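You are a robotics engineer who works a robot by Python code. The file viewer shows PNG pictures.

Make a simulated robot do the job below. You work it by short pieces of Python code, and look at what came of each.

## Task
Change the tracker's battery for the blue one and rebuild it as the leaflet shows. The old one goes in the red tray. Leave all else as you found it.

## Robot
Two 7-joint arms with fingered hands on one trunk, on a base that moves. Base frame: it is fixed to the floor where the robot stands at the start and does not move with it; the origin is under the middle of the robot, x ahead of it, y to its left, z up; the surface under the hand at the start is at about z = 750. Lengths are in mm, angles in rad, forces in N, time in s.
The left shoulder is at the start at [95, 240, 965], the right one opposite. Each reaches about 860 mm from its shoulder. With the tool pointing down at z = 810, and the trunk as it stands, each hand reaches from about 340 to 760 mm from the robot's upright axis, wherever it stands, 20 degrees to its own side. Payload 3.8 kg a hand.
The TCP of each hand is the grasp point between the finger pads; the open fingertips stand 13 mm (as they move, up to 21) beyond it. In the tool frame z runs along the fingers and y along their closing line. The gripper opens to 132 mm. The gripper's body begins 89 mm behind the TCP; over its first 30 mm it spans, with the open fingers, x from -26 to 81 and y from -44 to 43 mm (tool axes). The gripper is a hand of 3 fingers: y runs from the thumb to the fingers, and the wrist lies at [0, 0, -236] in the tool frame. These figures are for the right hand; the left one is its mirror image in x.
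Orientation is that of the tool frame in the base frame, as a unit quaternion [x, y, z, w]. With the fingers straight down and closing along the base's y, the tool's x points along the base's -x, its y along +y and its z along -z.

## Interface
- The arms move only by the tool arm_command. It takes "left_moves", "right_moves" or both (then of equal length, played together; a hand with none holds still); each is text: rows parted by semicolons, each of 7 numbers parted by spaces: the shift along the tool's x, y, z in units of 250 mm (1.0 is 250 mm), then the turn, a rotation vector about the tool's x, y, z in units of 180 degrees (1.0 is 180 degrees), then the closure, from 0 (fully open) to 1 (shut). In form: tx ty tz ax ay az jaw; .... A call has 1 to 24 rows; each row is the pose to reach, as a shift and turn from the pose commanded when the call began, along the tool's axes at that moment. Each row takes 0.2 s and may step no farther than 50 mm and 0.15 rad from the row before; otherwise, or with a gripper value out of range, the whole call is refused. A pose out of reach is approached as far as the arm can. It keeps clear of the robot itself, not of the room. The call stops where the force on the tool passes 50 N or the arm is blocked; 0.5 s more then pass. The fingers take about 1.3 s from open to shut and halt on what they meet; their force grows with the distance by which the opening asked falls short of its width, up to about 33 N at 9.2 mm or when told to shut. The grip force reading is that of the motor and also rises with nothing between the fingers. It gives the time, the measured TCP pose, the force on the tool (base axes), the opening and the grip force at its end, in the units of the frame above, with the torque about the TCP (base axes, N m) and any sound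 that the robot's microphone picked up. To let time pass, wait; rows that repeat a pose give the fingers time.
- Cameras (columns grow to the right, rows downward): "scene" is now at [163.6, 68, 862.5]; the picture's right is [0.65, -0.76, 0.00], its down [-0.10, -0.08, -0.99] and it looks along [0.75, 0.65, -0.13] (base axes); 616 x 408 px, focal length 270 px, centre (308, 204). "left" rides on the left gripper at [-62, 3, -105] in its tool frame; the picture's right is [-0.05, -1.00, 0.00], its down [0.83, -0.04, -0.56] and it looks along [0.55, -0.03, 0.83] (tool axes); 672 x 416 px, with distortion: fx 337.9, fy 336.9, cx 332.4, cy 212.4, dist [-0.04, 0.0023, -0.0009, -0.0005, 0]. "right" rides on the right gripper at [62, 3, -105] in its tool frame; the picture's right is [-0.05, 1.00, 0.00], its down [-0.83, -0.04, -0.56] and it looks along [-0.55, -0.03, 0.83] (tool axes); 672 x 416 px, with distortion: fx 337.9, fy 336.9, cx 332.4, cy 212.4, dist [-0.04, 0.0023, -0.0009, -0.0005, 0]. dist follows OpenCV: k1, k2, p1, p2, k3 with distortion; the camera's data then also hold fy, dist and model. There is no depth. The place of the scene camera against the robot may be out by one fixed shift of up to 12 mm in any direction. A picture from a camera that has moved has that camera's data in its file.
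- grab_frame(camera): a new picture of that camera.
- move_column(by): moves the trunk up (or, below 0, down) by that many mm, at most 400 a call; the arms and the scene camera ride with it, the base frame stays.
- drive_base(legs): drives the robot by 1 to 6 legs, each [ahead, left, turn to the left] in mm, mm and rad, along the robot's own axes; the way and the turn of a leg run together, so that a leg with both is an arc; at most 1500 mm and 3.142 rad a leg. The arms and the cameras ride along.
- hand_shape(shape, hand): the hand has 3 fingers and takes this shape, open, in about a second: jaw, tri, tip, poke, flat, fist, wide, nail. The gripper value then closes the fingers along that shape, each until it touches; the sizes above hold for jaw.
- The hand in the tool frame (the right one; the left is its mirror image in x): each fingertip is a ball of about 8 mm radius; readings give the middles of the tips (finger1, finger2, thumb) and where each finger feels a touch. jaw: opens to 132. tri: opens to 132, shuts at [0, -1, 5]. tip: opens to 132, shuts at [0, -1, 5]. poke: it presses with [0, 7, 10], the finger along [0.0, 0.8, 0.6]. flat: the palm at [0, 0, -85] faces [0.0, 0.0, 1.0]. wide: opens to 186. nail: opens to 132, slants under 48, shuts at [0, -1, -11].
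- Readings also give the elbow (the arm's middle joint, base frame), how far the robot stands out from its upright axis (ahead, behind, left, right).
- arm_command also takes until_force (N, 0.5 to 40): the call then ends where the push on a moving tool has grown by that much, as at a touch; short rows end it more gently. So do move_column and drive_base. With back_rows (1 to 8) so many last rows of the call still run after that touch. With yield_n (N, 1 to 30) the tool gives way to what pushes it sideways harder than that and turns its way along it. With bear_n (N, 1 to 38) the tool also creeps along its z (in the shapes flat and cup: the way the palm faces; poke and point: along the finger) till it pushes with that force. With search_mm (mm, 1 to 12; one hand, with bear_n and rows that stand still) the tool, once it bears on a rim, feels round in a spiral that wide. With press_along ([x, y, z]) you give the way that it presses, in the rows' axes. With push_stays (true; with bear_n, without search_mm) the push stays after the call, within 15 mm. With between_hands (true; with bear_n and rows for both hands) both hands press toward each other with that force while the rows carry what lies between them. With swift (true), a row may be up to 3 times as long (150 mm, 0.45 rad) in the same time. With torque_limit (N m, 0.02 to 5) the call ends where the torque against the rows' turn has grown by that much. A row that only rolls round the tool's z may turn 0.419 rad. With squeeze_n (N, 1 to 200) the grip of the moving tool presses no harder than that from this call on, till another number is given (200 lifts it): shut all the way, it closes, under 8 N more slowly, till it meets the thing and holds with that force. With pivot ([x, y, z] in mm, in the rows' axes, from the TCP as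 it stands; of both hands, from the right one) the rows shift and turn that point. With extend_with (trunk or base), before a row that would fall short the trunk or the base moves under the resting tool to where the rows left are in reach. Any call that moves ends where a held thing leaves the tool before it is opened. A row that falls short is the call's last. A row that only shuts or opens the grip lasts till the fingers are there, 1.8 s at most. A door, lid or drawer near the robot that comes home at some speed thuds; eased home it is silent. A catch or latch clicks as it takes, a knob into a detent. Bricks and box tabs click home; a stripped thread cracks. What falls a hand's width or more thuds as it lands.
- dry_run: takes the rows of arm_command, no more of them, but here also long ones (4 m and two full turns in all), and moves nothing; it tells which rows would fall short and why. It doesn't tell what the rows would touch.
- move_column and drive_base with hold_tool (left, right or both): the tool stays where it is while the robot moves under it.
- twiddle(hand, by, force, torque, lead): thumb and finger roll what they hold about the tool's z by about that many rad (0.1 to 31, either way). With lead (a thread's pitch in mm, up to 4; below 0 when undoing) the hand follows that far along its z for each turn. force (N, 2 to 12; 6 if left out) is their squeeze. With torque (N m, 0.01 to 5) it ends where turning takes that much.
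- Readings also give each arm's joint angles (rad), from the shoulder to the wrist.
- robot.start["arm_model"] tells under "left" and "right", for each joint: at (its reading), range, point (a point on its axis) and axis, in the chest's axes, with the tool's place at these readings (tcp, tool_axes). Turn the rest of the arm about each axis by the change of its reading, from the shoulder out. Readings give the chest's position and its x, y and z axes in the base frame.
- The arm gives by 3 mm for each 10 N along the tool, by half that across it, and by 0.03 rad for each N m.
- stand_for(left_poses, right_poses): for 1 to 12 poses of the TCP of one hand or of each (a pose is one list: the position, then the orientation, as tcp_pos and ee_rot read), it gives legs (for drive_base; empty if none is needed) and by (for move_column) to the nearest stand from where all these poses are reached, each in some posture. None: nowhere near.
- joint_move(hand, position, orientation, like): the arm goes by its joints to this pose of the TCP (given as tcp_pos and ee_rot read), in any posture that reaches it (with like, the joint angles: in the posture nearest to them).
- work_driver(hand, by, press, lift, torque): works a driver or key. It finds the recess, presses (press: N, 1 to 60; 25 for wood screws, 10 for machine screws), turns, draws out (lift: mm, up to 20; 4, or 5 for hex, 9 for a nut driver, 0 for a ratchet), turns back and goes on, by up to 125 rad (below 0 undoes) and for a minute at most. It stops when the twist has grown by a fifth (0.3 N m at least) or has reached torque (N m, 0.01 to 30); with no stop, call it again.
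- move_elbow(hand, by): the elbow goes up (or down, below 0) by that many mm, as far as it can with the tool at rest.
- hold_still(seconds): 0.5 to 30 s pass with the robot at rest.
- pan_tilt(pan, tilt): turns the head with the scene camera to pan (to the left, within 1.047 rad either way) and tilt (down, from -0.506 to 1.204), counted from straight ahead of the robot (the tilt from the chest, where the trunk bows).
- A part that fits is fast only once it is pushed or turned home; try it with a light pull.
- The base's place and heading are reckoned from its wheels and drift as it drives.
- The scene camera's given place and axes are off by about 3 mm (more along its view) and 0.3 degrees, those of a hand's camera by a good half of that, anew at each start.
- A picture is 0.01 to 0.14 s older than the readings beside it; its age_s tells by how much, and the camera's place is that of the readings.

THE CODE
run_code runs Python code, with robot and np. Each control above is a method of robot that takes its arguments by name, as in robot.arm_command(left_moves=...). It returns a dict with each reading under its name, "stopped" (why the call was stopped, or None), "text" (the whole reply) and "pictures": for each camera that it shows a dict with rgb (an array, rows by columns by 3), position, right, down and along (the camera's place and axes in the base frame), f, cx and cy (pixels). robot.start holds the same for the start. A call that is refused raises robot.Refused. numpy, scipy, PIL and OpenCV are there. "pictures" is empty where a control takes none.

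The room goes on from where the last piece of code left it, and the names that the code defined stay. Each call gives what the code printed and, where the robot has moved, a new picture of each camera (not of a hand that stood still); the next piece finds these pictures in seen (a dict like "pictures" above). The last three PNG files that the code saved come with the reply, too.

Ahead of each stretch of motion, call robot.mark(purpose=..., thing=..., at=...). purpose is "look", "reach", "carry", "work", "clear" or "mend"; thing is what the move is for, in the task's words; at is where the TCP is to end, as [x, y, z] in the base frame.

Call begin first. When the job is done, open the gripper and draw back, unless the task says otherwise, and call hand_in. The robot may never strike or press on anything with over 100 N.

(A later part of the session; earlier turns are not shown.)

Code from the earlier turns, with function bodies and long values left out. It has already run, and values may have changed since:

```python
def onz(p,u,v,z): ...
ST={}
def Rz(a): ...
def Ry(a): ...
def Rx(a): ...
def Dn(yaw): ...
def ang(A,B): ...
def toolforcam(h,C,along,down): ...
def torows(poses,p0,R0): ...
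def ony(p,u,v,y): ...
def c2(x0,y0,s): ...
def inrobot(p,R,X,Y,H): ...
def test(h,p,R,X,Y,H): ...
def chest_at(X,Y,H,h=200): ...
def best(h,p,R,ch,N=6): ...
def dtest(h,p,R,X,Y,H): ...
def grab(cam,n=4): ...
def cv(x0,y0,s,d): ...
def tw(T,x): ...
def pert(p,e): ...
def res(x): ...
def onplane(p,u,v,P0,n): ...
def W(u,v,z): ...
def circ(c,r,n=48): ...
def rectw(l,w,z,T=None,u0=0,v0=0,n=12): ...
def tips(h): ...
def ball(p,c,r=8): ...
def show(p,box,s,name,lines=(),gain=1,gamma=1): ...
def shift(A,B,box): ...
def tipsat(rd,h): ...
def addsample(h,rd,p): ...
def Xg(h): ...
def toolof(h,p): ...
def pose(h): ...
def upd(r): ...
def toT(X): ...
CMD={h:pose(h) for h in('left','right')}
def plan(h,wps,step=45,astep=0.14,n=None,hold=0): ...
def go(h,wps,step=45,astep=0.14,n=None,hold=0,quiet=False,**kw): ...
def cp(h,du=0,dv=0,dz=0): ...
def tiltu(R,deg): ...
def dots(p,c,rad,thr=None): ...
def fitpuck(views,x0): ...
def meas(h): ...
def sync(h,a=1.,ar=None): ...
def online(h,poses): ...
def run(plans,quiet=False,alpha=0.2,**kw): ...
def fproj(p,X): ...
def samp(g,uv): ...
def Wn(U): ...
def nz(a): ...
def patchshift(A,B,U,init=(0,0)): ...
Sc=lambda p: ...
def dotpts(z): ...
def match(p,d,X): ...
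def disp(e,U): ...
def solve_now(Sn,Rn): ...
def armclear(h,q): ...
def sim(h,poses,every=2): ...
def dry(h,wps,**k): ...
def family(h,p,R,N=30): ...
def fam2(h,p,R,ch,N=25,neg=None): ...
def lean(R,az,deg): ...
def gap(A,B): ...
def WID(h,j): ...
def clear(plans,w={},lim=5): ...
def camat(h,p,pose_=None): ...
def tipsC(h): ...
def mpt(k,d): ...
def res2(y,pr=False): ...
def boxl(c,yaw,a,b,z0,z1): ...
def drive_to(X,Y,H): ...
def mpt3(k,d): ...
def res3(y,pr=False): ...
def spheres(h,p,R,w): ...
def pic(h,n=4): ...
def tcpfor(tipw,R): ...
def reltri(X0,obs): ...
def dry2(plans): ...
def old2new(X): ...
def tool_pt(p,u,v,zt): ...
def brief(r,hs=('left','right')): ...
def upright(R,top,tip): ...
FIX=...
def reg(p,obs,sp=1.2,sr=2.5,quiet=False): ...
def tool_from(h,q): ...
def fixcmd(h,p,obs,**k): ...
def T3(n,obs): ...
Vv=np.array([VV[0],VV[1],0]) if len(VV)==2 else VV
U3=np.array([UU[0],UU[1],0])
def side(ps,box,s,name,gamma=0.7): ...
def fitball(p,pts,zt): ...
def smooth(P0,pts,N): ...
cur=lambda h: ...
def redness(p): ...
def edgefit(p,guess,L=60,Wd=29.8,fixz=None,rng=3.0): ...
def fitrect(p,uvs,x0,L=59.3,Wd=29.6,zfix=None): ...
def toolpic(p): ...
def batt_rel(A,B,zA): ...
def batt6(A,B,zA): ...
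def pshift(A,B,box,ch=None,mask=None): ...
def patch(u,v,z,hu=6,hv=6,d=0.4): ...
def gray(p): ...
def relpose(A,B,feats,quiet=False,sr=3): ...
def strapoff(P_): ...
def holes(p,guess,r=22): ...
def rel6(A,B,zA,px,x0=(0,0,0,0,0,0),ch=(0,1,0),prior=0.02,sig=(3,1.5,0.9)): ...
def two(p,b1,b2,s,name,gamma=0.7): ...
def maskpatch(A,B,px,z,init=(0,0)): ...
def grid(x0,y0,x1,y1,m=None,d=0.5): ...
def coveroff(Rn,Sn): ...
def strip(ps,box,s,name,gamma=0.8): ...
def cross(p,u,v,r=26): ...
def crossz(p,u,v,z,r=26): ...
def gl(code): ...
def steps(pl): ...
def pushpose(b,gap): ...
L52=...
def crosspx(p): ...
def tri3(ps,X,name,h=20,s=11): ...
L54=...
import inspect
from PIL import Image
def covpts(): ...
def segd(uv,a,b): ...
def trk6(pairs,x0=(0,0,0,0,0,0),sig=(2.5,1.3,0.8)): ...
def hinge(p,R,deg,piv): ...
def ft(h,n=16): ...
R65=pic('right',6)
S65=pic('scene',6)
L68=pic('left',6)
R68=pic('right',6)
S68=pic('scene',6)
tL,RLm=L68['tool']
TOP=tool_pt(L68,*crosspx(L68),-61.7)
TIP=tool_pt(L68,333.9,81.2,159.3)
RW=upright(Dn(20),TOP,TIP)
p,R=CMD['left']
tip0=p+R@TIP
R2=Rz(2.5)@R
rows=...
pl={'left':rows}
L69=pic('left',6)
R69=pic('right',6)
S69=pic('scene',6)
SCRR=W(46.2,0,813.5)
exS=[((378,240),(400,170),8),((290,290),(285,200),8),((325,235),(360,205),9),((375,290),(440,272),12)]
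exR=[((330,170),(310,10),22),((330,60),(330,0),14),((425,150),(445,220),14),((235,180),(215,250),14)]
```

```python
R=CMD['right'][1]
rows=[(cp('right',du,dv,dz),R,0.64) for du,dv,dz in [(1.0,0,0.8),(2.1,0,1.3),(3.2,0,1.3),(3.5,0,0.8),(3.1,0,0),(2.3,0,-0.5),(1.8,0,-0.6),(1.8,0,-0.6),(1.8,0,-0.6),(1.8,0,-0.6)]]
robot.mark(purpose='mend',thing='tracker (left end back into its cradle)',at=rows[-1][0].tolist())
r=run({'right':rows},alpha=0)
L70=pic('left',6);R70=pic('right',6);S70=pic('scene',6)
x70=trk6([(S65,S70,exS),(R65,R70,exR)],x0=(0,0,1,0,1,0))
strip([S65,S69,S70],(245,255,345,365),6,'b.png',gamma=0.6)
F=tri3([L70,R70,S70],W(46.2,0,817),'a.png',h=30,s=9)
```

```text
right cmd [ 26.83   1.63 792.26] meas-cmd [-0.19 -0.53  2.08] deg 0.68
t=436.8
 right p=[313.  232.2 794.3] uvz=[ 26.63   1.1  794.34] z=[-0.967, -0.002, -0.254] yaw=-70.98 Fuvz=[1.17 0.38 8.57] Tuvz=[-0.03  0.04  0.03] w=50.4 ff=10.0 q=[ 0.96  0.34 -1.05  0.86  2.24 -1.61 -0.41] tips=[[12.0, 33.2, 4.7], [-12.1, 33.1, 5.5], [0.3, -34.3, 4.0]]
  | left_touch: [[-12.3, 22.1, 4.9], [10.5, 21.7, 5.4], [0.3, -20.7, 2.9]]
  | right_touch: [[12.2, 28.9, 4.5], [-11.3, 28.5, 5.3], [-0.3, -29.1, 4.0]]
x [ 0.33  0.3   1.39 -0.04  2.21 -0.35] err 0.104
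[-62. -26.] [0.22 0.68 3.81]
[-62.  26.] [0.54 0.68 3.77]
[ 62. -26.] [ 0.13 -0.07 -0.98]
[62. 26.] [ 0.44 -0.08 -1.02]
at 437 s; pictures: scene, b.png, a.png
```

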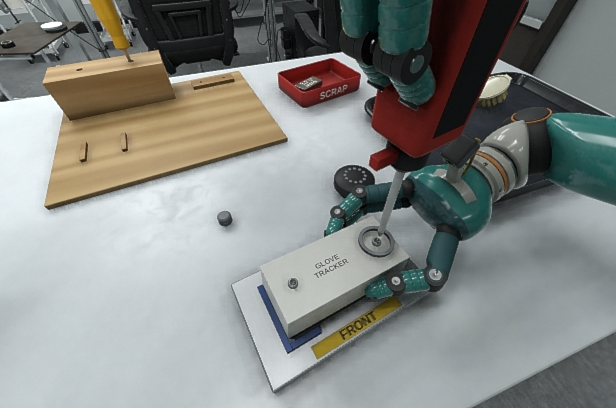

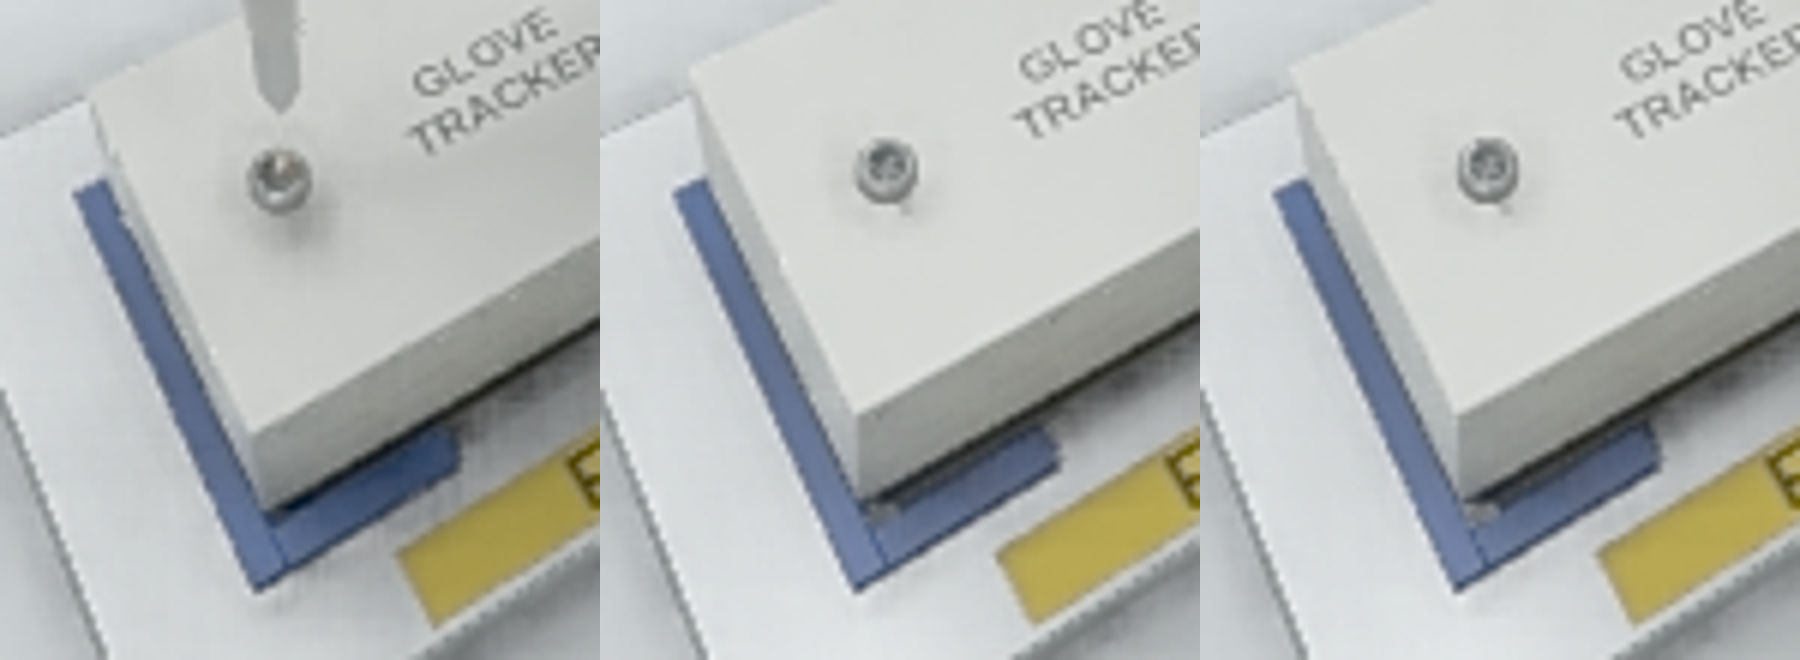

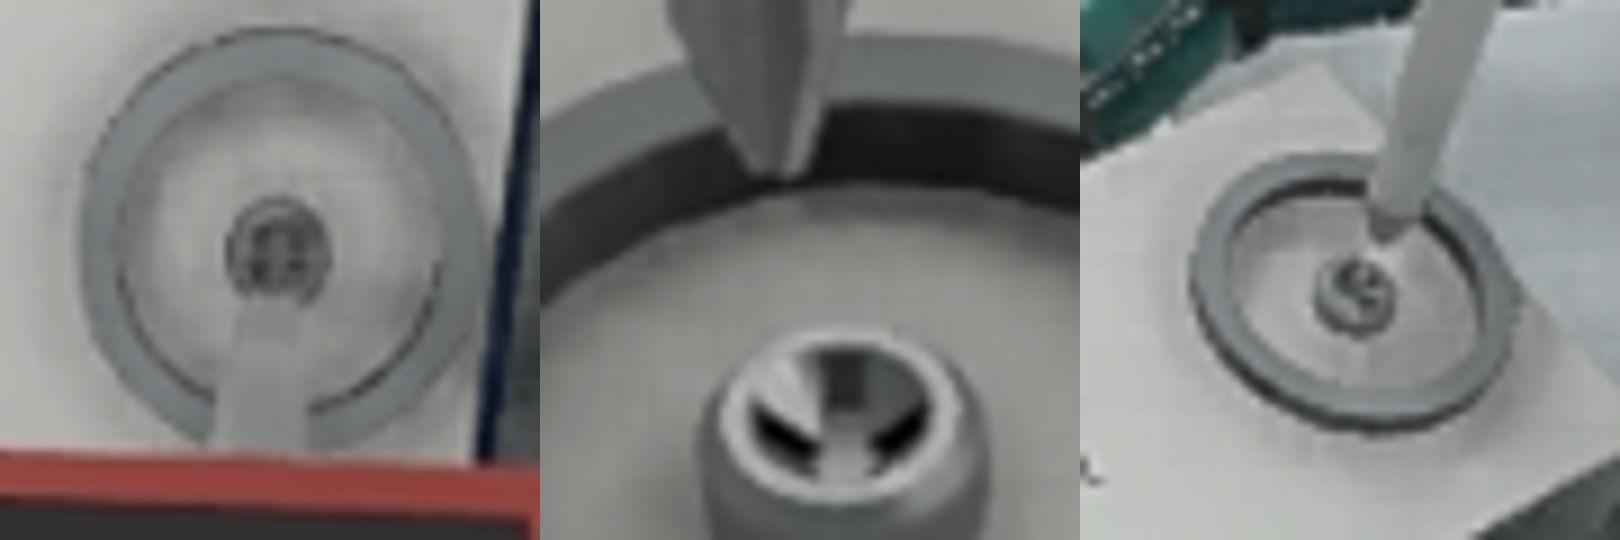

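```python
side([R65,R69,R70],(220,300,470,355),6,'a.png',gamma=0.5)
side([L52,L54,L70],(175,0,275,45),12,'b.png',gamma=0.7)
print(toT(L52['position']),toT(L54['position']),toT(L70['position']))
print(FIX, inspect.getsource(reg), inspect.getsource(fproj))
```

```text
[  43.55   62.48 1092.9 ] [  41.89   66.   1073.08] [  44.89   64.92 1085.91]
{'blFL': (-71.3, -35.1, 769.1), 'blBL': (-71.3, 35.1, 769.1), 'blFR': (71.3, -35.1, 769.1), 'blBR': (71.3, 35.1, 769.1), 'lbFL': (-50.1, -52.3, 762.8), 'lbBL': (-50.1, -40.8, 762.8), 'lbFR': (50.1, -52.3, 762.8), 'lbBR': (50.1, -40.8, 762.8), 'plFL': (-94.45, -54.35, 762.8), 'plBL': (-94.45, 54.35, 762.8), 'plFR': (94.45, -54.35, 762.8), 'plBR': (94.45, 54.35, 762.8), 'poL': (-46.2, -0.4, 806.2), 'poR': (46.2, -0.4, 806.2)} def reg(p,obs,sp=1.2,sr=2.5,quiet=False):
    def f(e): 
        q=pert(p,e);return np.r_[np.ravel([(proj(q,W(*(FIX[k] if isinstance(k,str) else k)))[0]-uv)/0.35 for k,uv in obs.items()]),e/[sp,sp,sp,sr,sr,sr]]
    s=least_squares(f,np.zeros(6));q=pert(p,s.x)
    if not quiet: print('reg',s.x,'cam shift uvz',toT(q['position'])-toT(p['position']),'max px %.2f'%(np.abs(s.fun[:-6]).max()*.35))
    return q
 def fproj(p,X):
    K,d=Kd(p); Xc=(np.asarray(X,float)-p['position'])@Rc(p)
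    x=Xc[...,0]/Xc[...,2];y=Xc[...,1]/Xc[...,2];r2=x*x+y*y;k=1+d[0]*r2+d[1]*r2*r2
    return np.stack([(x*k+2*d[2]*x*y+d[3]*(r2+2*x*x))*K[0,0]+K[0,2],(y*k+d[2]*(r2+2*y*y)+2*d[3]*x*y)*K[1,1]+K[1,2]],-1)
at 437 s; pictures: a.png, b.png
```

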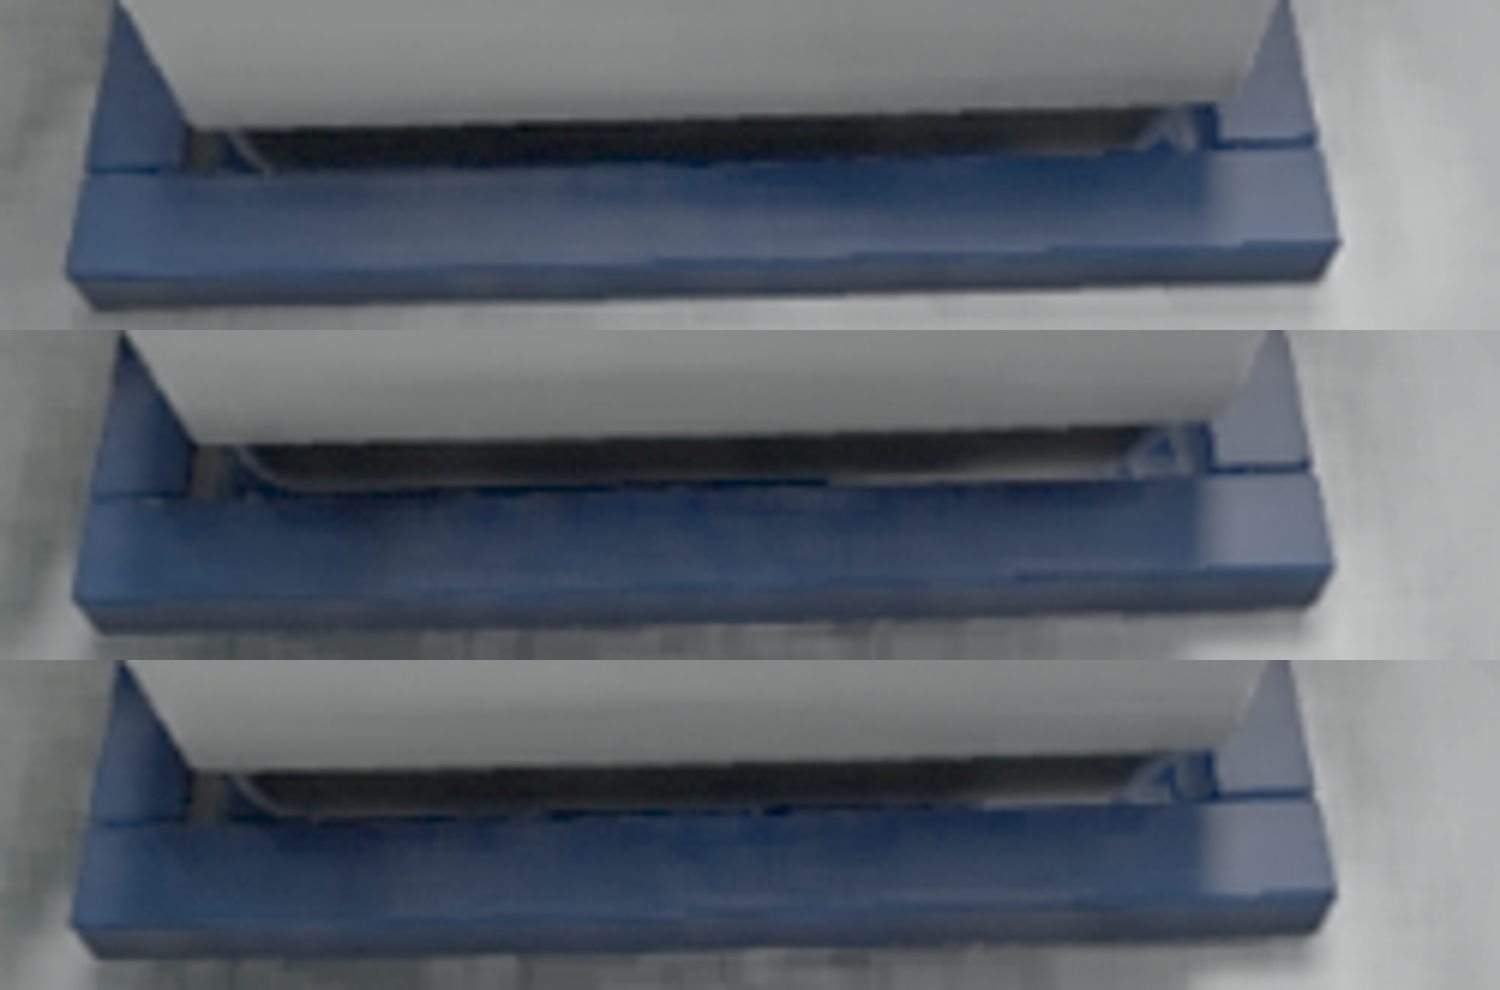

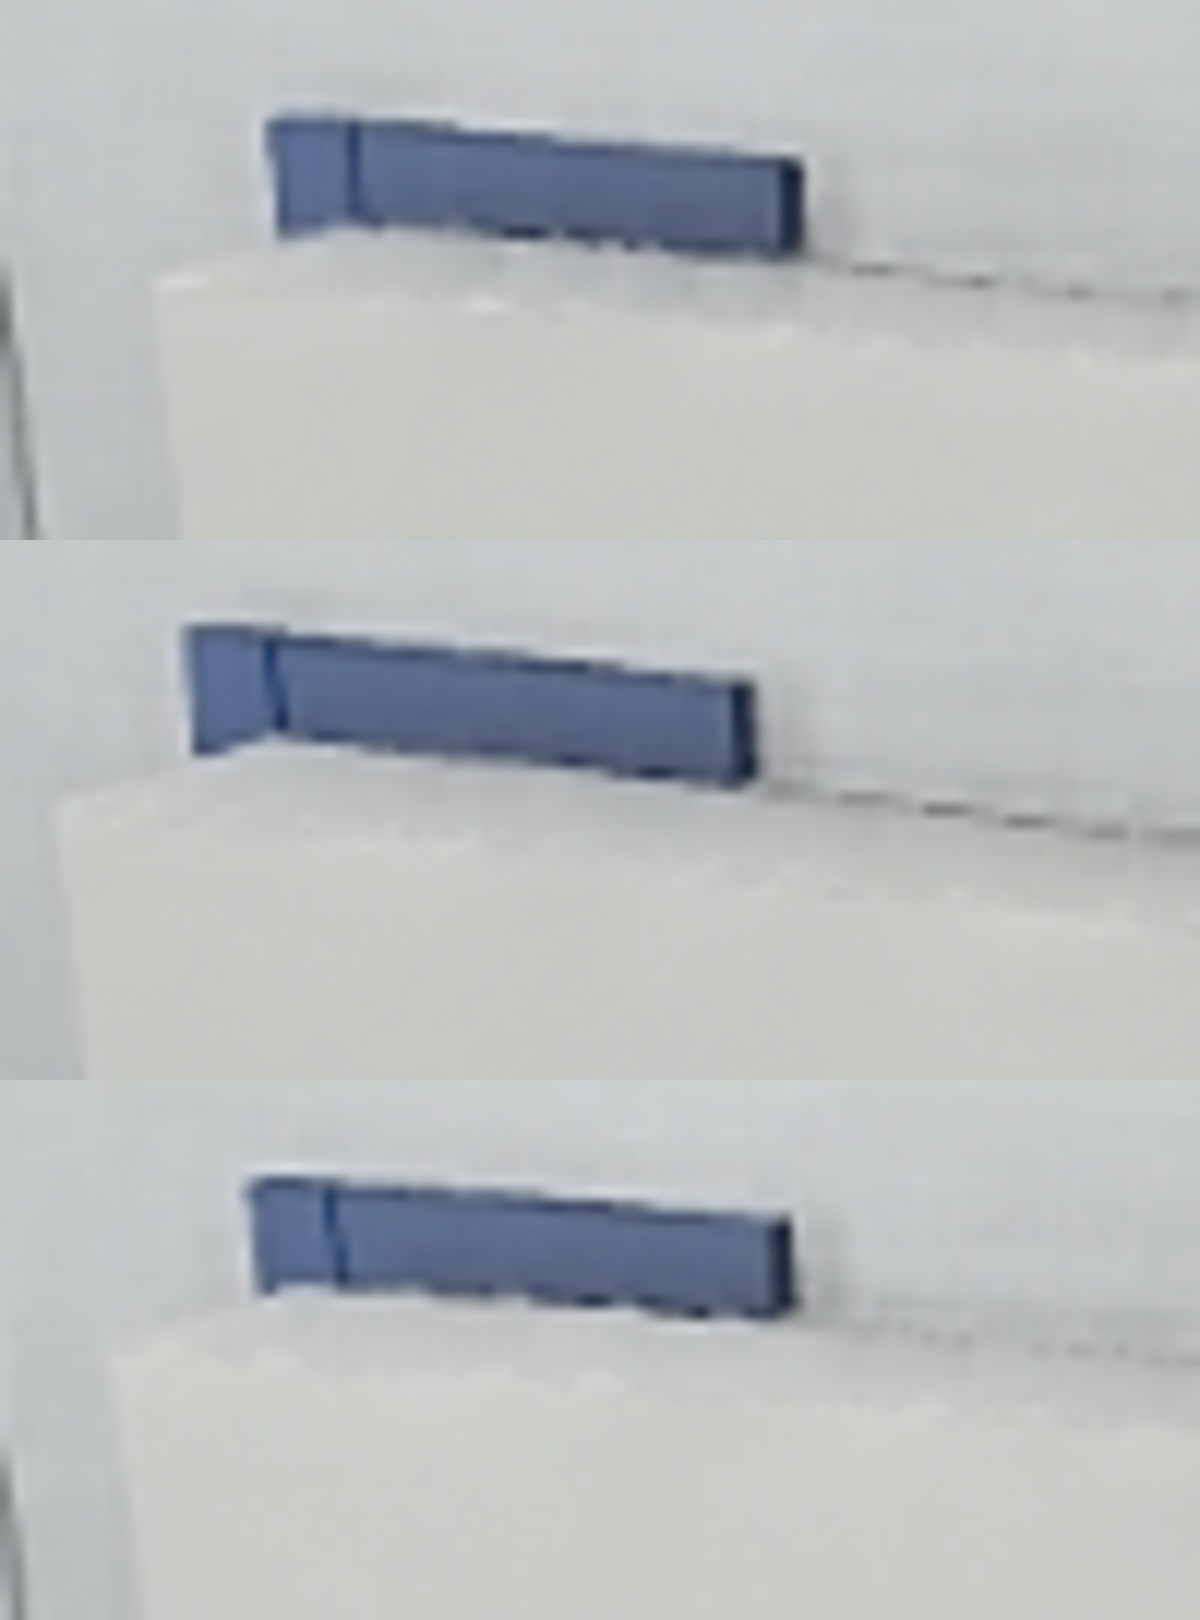

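```python
R=CMD['right'][1]
rows=[(cp('right',du,dv,dz),Rz(a)@R,0.64) for du,dv,dz,a in [(0.3,0,1.3,0),(1.0,0,2.1,0.2),(1.9,-0.1,2.2,0.5),(2.7,-0.2,2.2,0.8),(3.0,-0.2,2.0,1.1),(3.0,-0.2,1.6,1.2),(2.6,-0.2,1.0,1.2),(2.6,-0.2,1.0,1.2),(2.6,-0.2,1.0,1.2),(2.6,-0.2,1.0,1.2)]]
robot.mark(purpose='mend',thing='tracker (left end back into its cradle)',at=rows[-1][0].tolist())
r=run({'right':rows},alpha=0)
L71=pic('left',6);R71=pic('right',6);S71=pic('scene',6)
side([R65,R70,R71],(220,300,470,355),6,'a.png',gamma=0.5)
side([L54,L70,L71],(175,0,275,45),10,'c.png',gamma=0.7)
strip([S68,S70,S71],(245,255,345,365),6,'b.png',gamma=0.6)
```

```text
right cmd [ 29.43   1.43 793.26] meas-cmd [-1.94 -1.16 -0.05] deg 0.57
t=439.0
 right p=[312.5 231.2 793.2] uvz=[ 27.49   0.27 793.21] z=[-0.965, -0.019, -0.263] yaw=-70.92 Fuvz=[-3.51 -0.26  1.15] Tuvz=[ 0.02  0.   -0.09] w=49.9 ff=8.5 q=[ 0.97  0.33 -1.05  0.84  2.23 -1.63 -0.41] tips=[[12.0, 33.2, 4.7], [-12.1, 33.1, 5.5], [0.5, -33.3, 4.9]]
  | left_touch: [[-12.0, 22.4, 4.9], [10.7, 22.4, 5.3], [0.0, -19.9, 2.9]]
  | right_touch: [[12.0, 29.2, 4.8], [-10.9, 29.4, 4.7], [-0.2, -29.4, 4.7]]
at 439 s; pictures: scene, a.png, c.png, b.png
```

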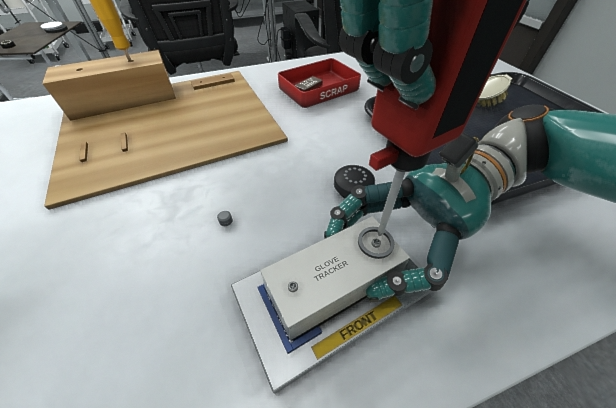

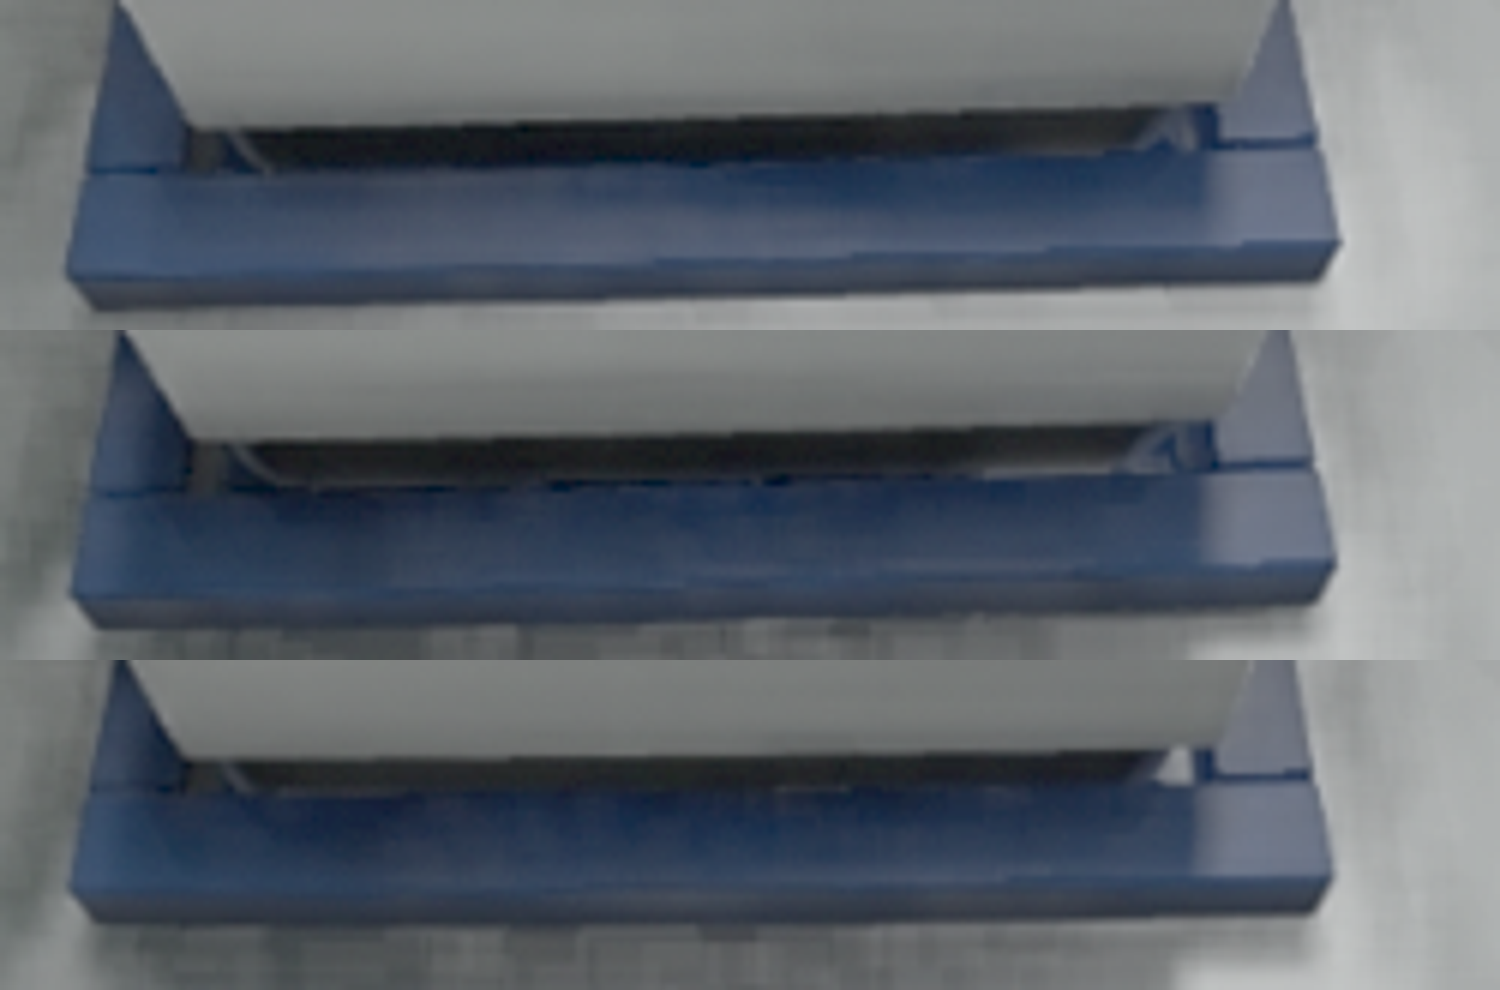

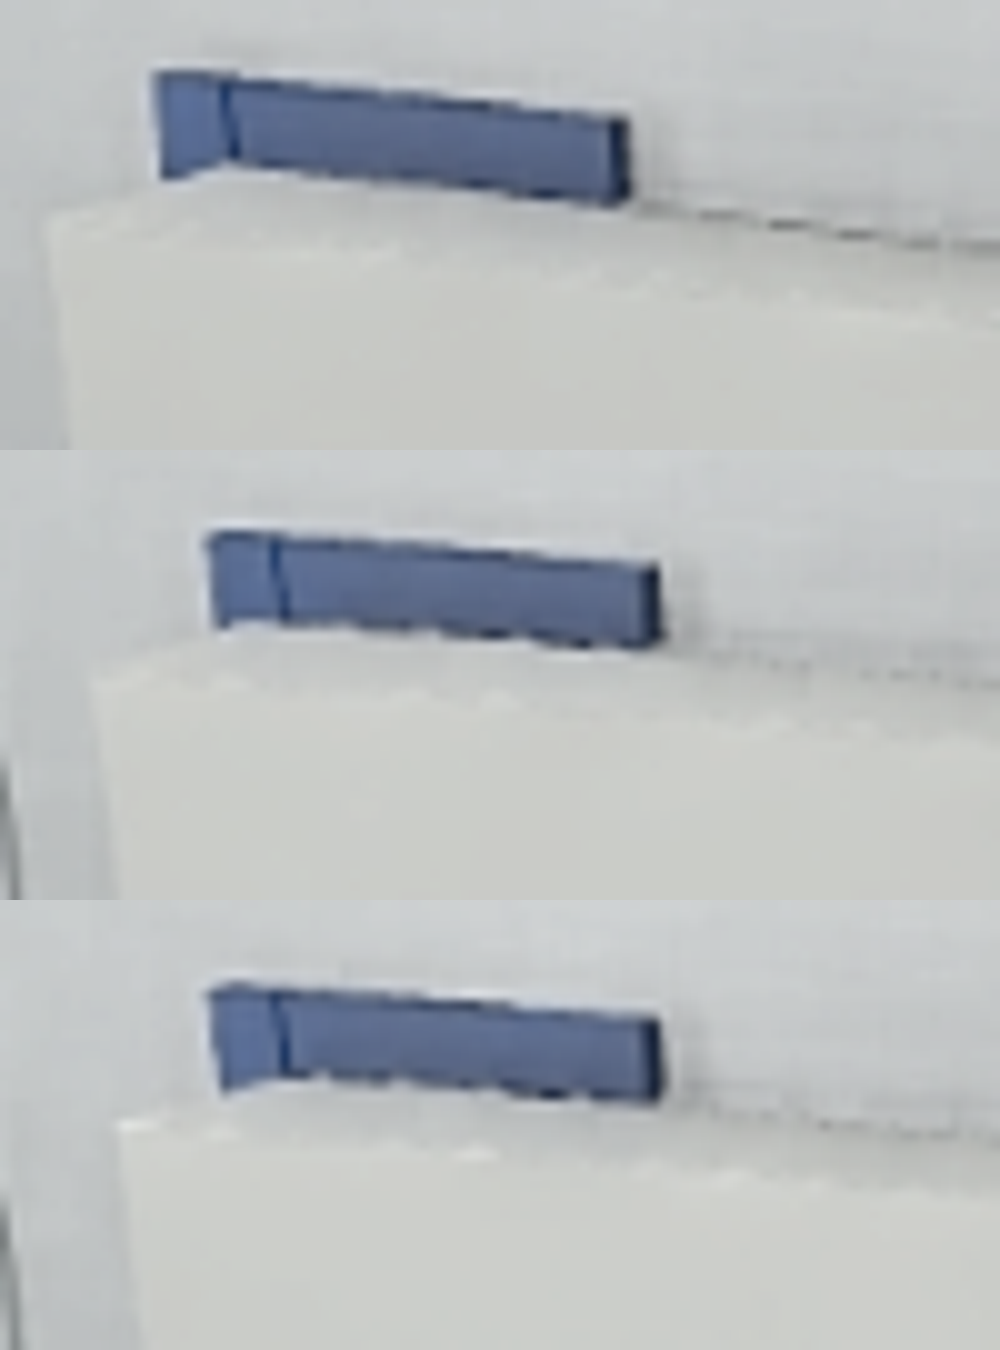

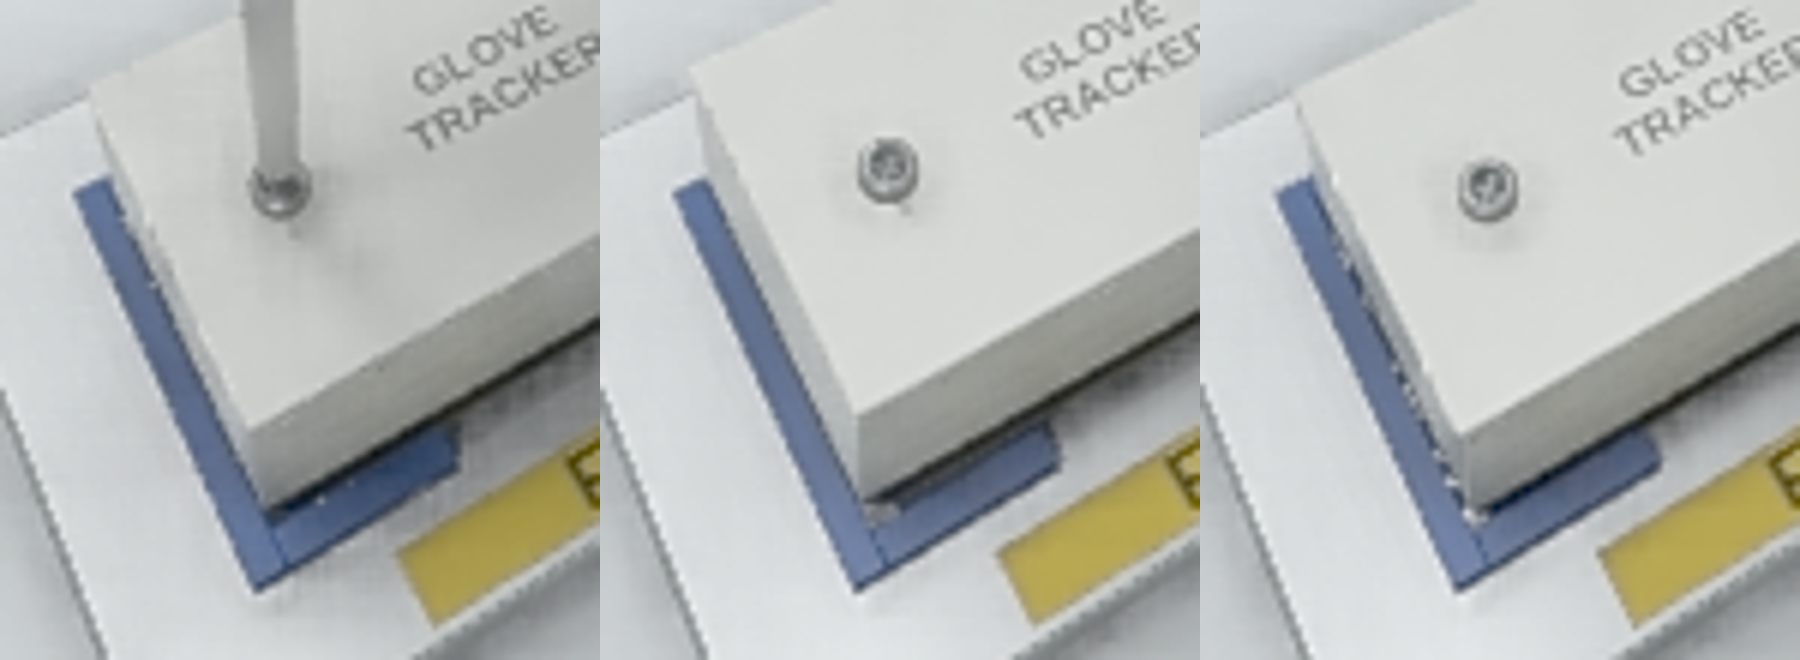

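```python
R=CMD['right'][1]
rows=[(cp('right',du,dv,dz),Rz(a)@R,j) for du,dv,dz,a,j in [(-1.0,0,-0.4,-0.2,0.66),(-2.0,0,-1.2,-0.5,0.68),(-2.6,0,-2.2,-0.6,0.70),(-2.6,0,-2.8,-0.6,0.72),(-2.6,0,-2.8,-0.6,0.72),(-2.6,0,-2.8,-0.6,0.72),(-2.6,0,-2.8,-0.6,0.72)]]
robot.mark(purpose='work',thing='tracker (hold it down in its cradle)',at=rows[-1][0].tolist())
r=run({'right':rows},alpha=0,squeeze_n=20)
L72=pic('left',6);R72=pic('right',6);S72=pic('scene',6)
strip([S68,S71,S72],(245,255,345,365),6,'b.png',gamma=0.6)
strip([R68,R72],(210,10,470,370),2.6,'c.png')
F=tri3([L72,R72,S72],W(46.2,0,817),'a.png',h=30,s=9)
```

```text
right cmd [ 26.83   1.43 790.46] meas-cmd [-0.48 -0.47  2.11] deg 0.53
t=440.8
 right p=[312.8 232.5 792.6] uvz=[ 26.35   0.96 792.57] z=[-0.966, -0.01, -0.258] yaw=-70.66 Fuvz=[ 0.68 -2.19  9.27] Tuvz=[-0.04  0.08  0.  ] w=48.9 ff=20.2 q=[ 0.96  0.33 -1.05  0.84  2.23 -1.62 -0.41] tips=[[12.0, 33.2, 4.7], [-12.1, 33.1, 5.5], [-0.1, -33.6, 3.5]]
  | left_touch: [[-12.5, 22.0, 5.2], [10.5, 21.9, 5.1], [-0.1, -20.3, 3.1]]
  | right_touch: [[12.1, 28.9, 5.4], [-10.9, 28.5, 5.0], [0.8, -28.5, 4.4]]
at 441 s; pictures: scene, b.png, c.png, a.png
```

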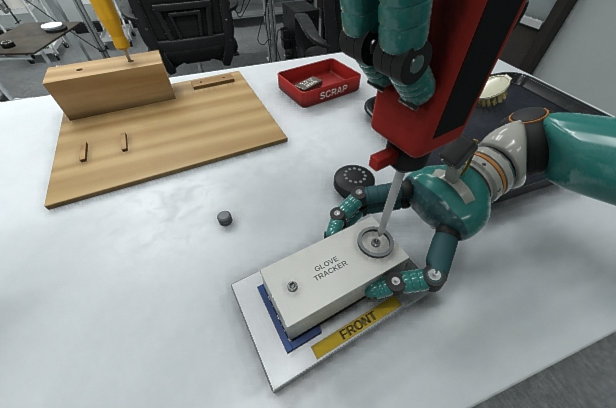

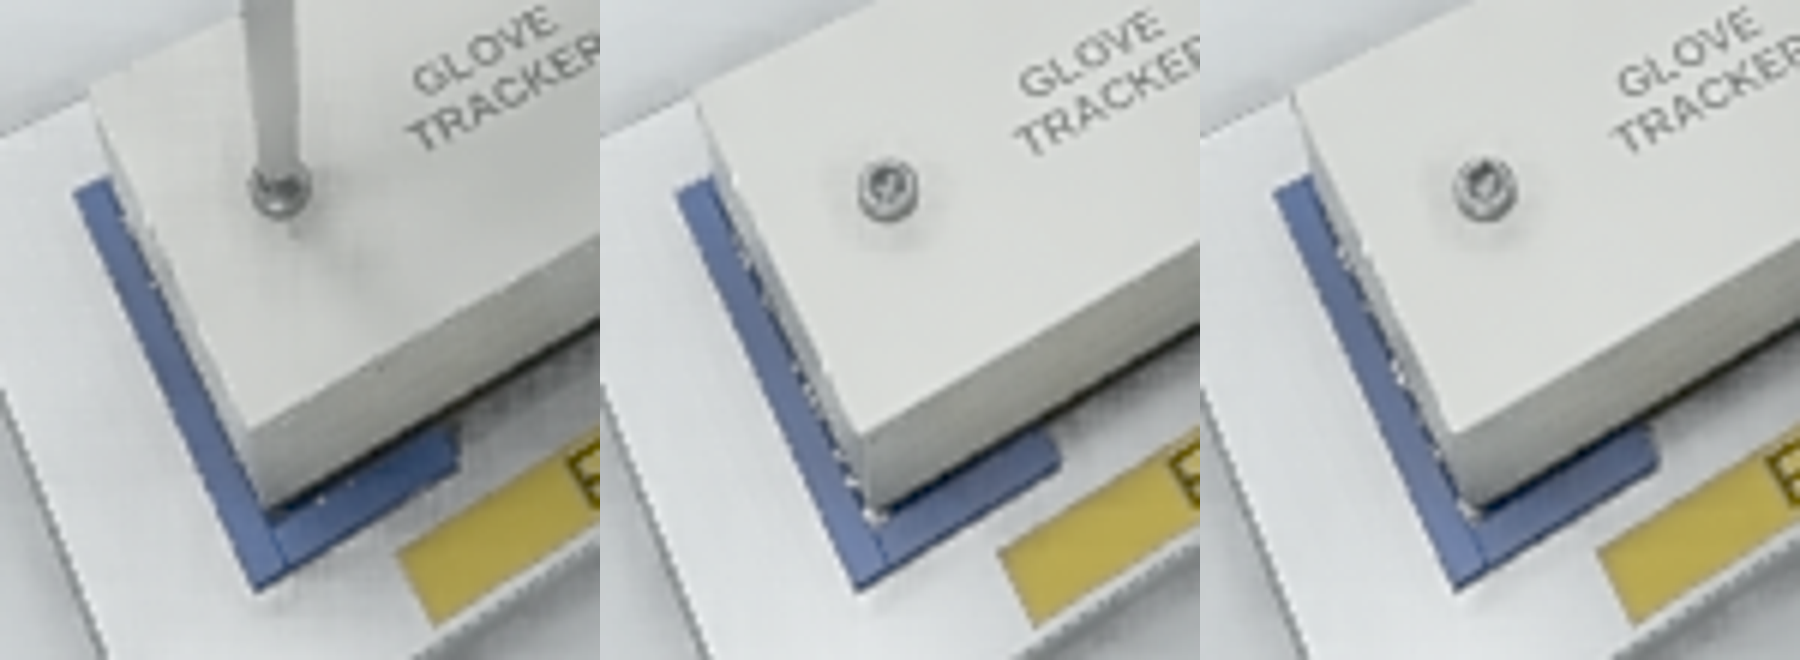

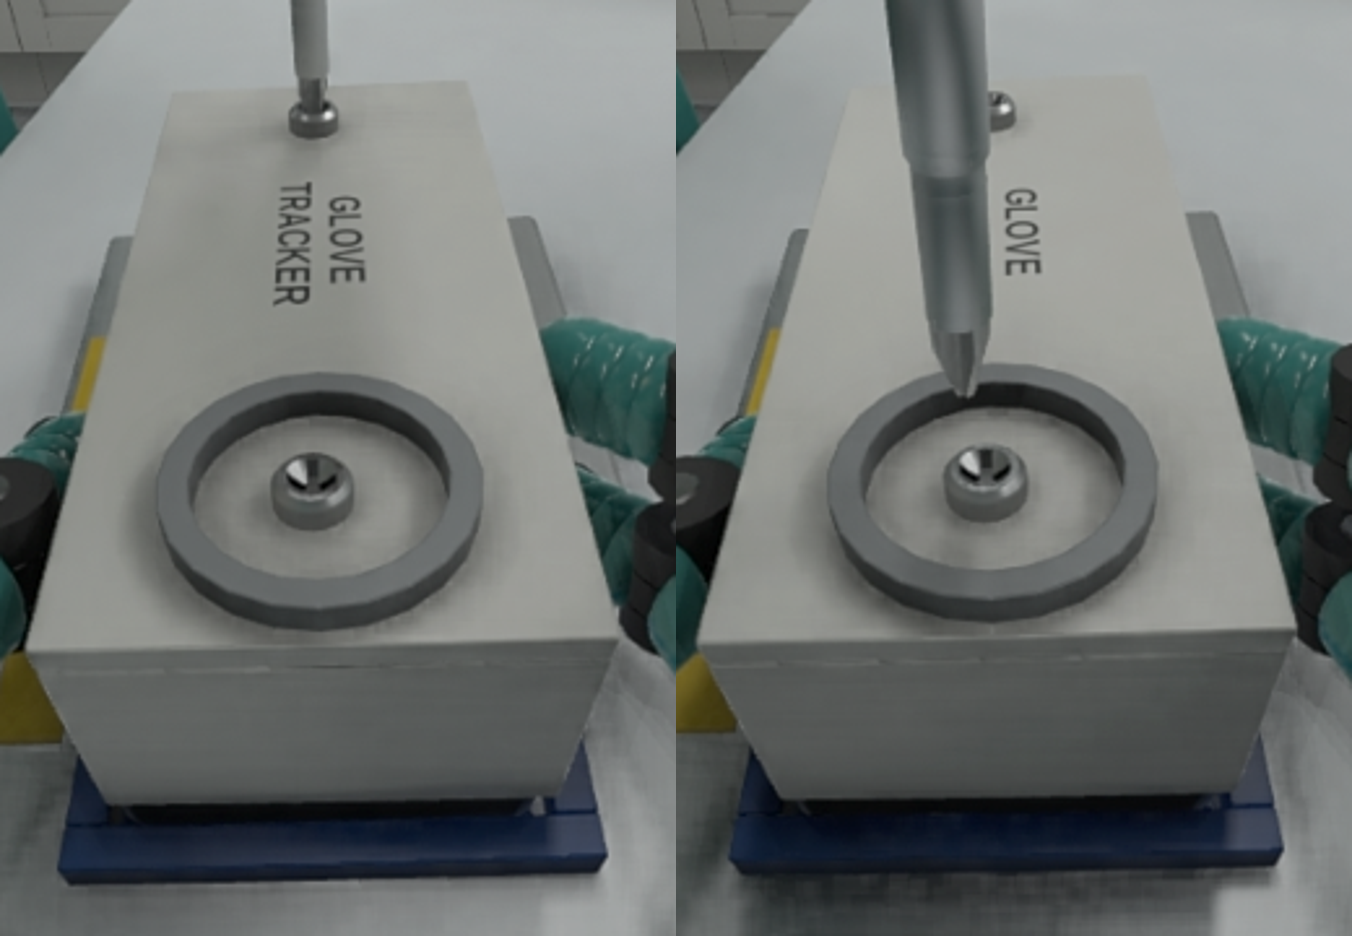

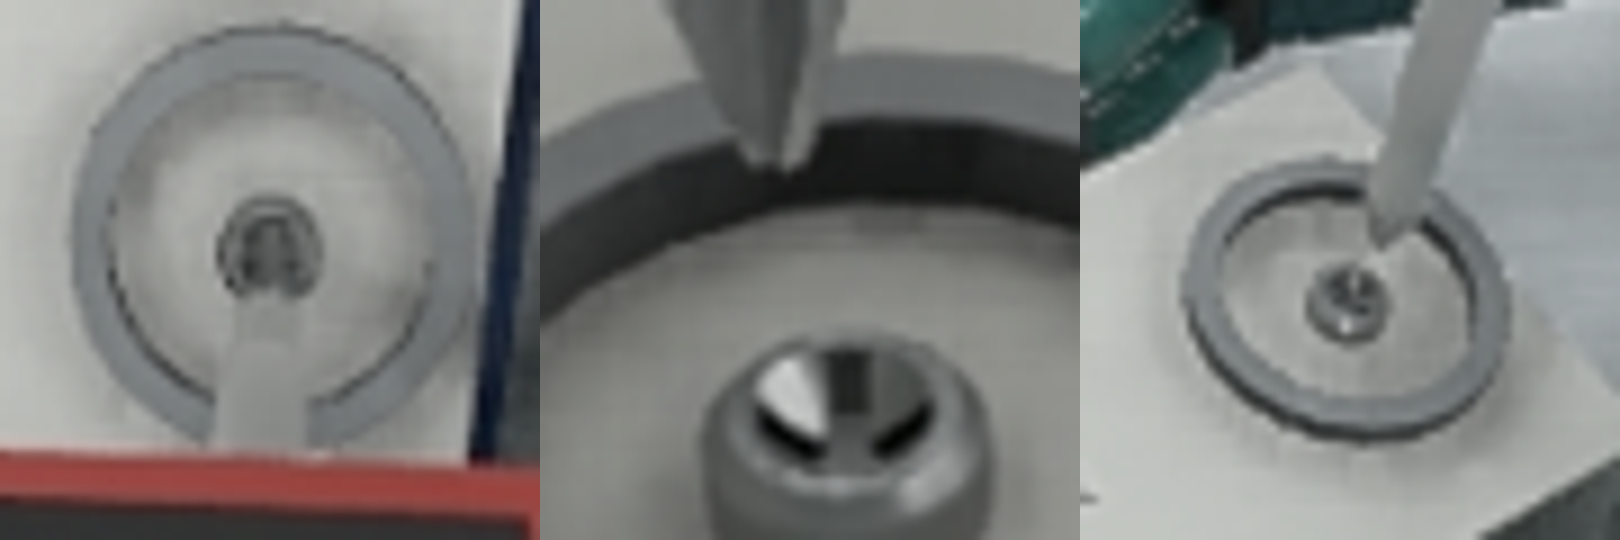

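```python
d,e=reltri(SCRR,[(R72,F[1](846,400),F[1](778,165)),(S72,F[2](1351,293),F[2](1381,252))]);print(d,e)
d,e=reltri(SCRR,[(L72,F[0](269,253),F[0](270,290)),(R72,F[1](846,400),F[1](778,165)),(S72,F[2](1351,293),F[2](1381,252))]);print(d,e)
print(F[0](270,290),crosspx(L72))
TOP=tool_pt(L72,*crosspx(L72),-61.7);TIP=tool_pt(L72,333.9,81.2,159.3);a=meas('left')[1]@(TIP-TOP);print(np.degrees(np.arctan2([a@U3,a@Vv],-a[2])))
```

```text
[ 0.51 -1.47  9.59] [array([-0.5,  0.2]), array([-0.1, -0.1])]
[ 0.44 -1.21  9.4 ] [array([0.1, 0.7]), array([0.6, 0.6]), array([-0.4, -0.1])]
(np.float64(333.55555555555554), np.float64(80.77777777777777)) (np.float64(314.1946405138868), np.float64(345.6178854703321))
[ 0.19 -0.14]
at 441 s; pictures: none, as the robot has not moved
```

```python
tgt=cp('left',-0.4,1.3,-4.0)
robot.mark(purpose='reach',thing='right screw (driver bit)',at=tgt.tolist())
r=go('left',[(tgt,CMD['left'][1],1.0)],n=3,hold=1,alpha=0)
L73=pic('left',6);R73=pic('right',6);S73=pic('scene',6)
F=tri3([L73,R73,S73],W(46.2,0,817),'a.png',h=30,s=9)
```

```text
left cmd [ 47.62   2.18 978.33] meas-cmd [ 0.02 -0.96  1.55] deg 0.51
t=441.8
 left p=[319.6 212.3 979.9] uvz=[ 47.64   1.22 979.88] z=[-0.019, -0.026, -0.999] yaw=19.53 Fuvz=[ 0.23 -0.6  -2.9 ] Tuvz=[0.   0.01 0.02] w=38.0 ff=33.6 q=[ 1.53  0.62 -1.11  1.96 -1.56  1.7   0.92] tips=[[-12.6, 28.0, 5.3], [12.0, 27.0, 5.2], [0.3, -25.2, 3.0]]
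  | left_touch: [[-12.3, 21.7, 5.7], [11.0, 21.9, 5.5], [-0.1, -19.9, 3.4]]
  | right_touch: [[11.8, 28.8, 4.8], [-10.2, 29.1, 5.1], [-0.3, -28.8, 3.9]]
at 442 s; pictures: scene, left, a.png
```

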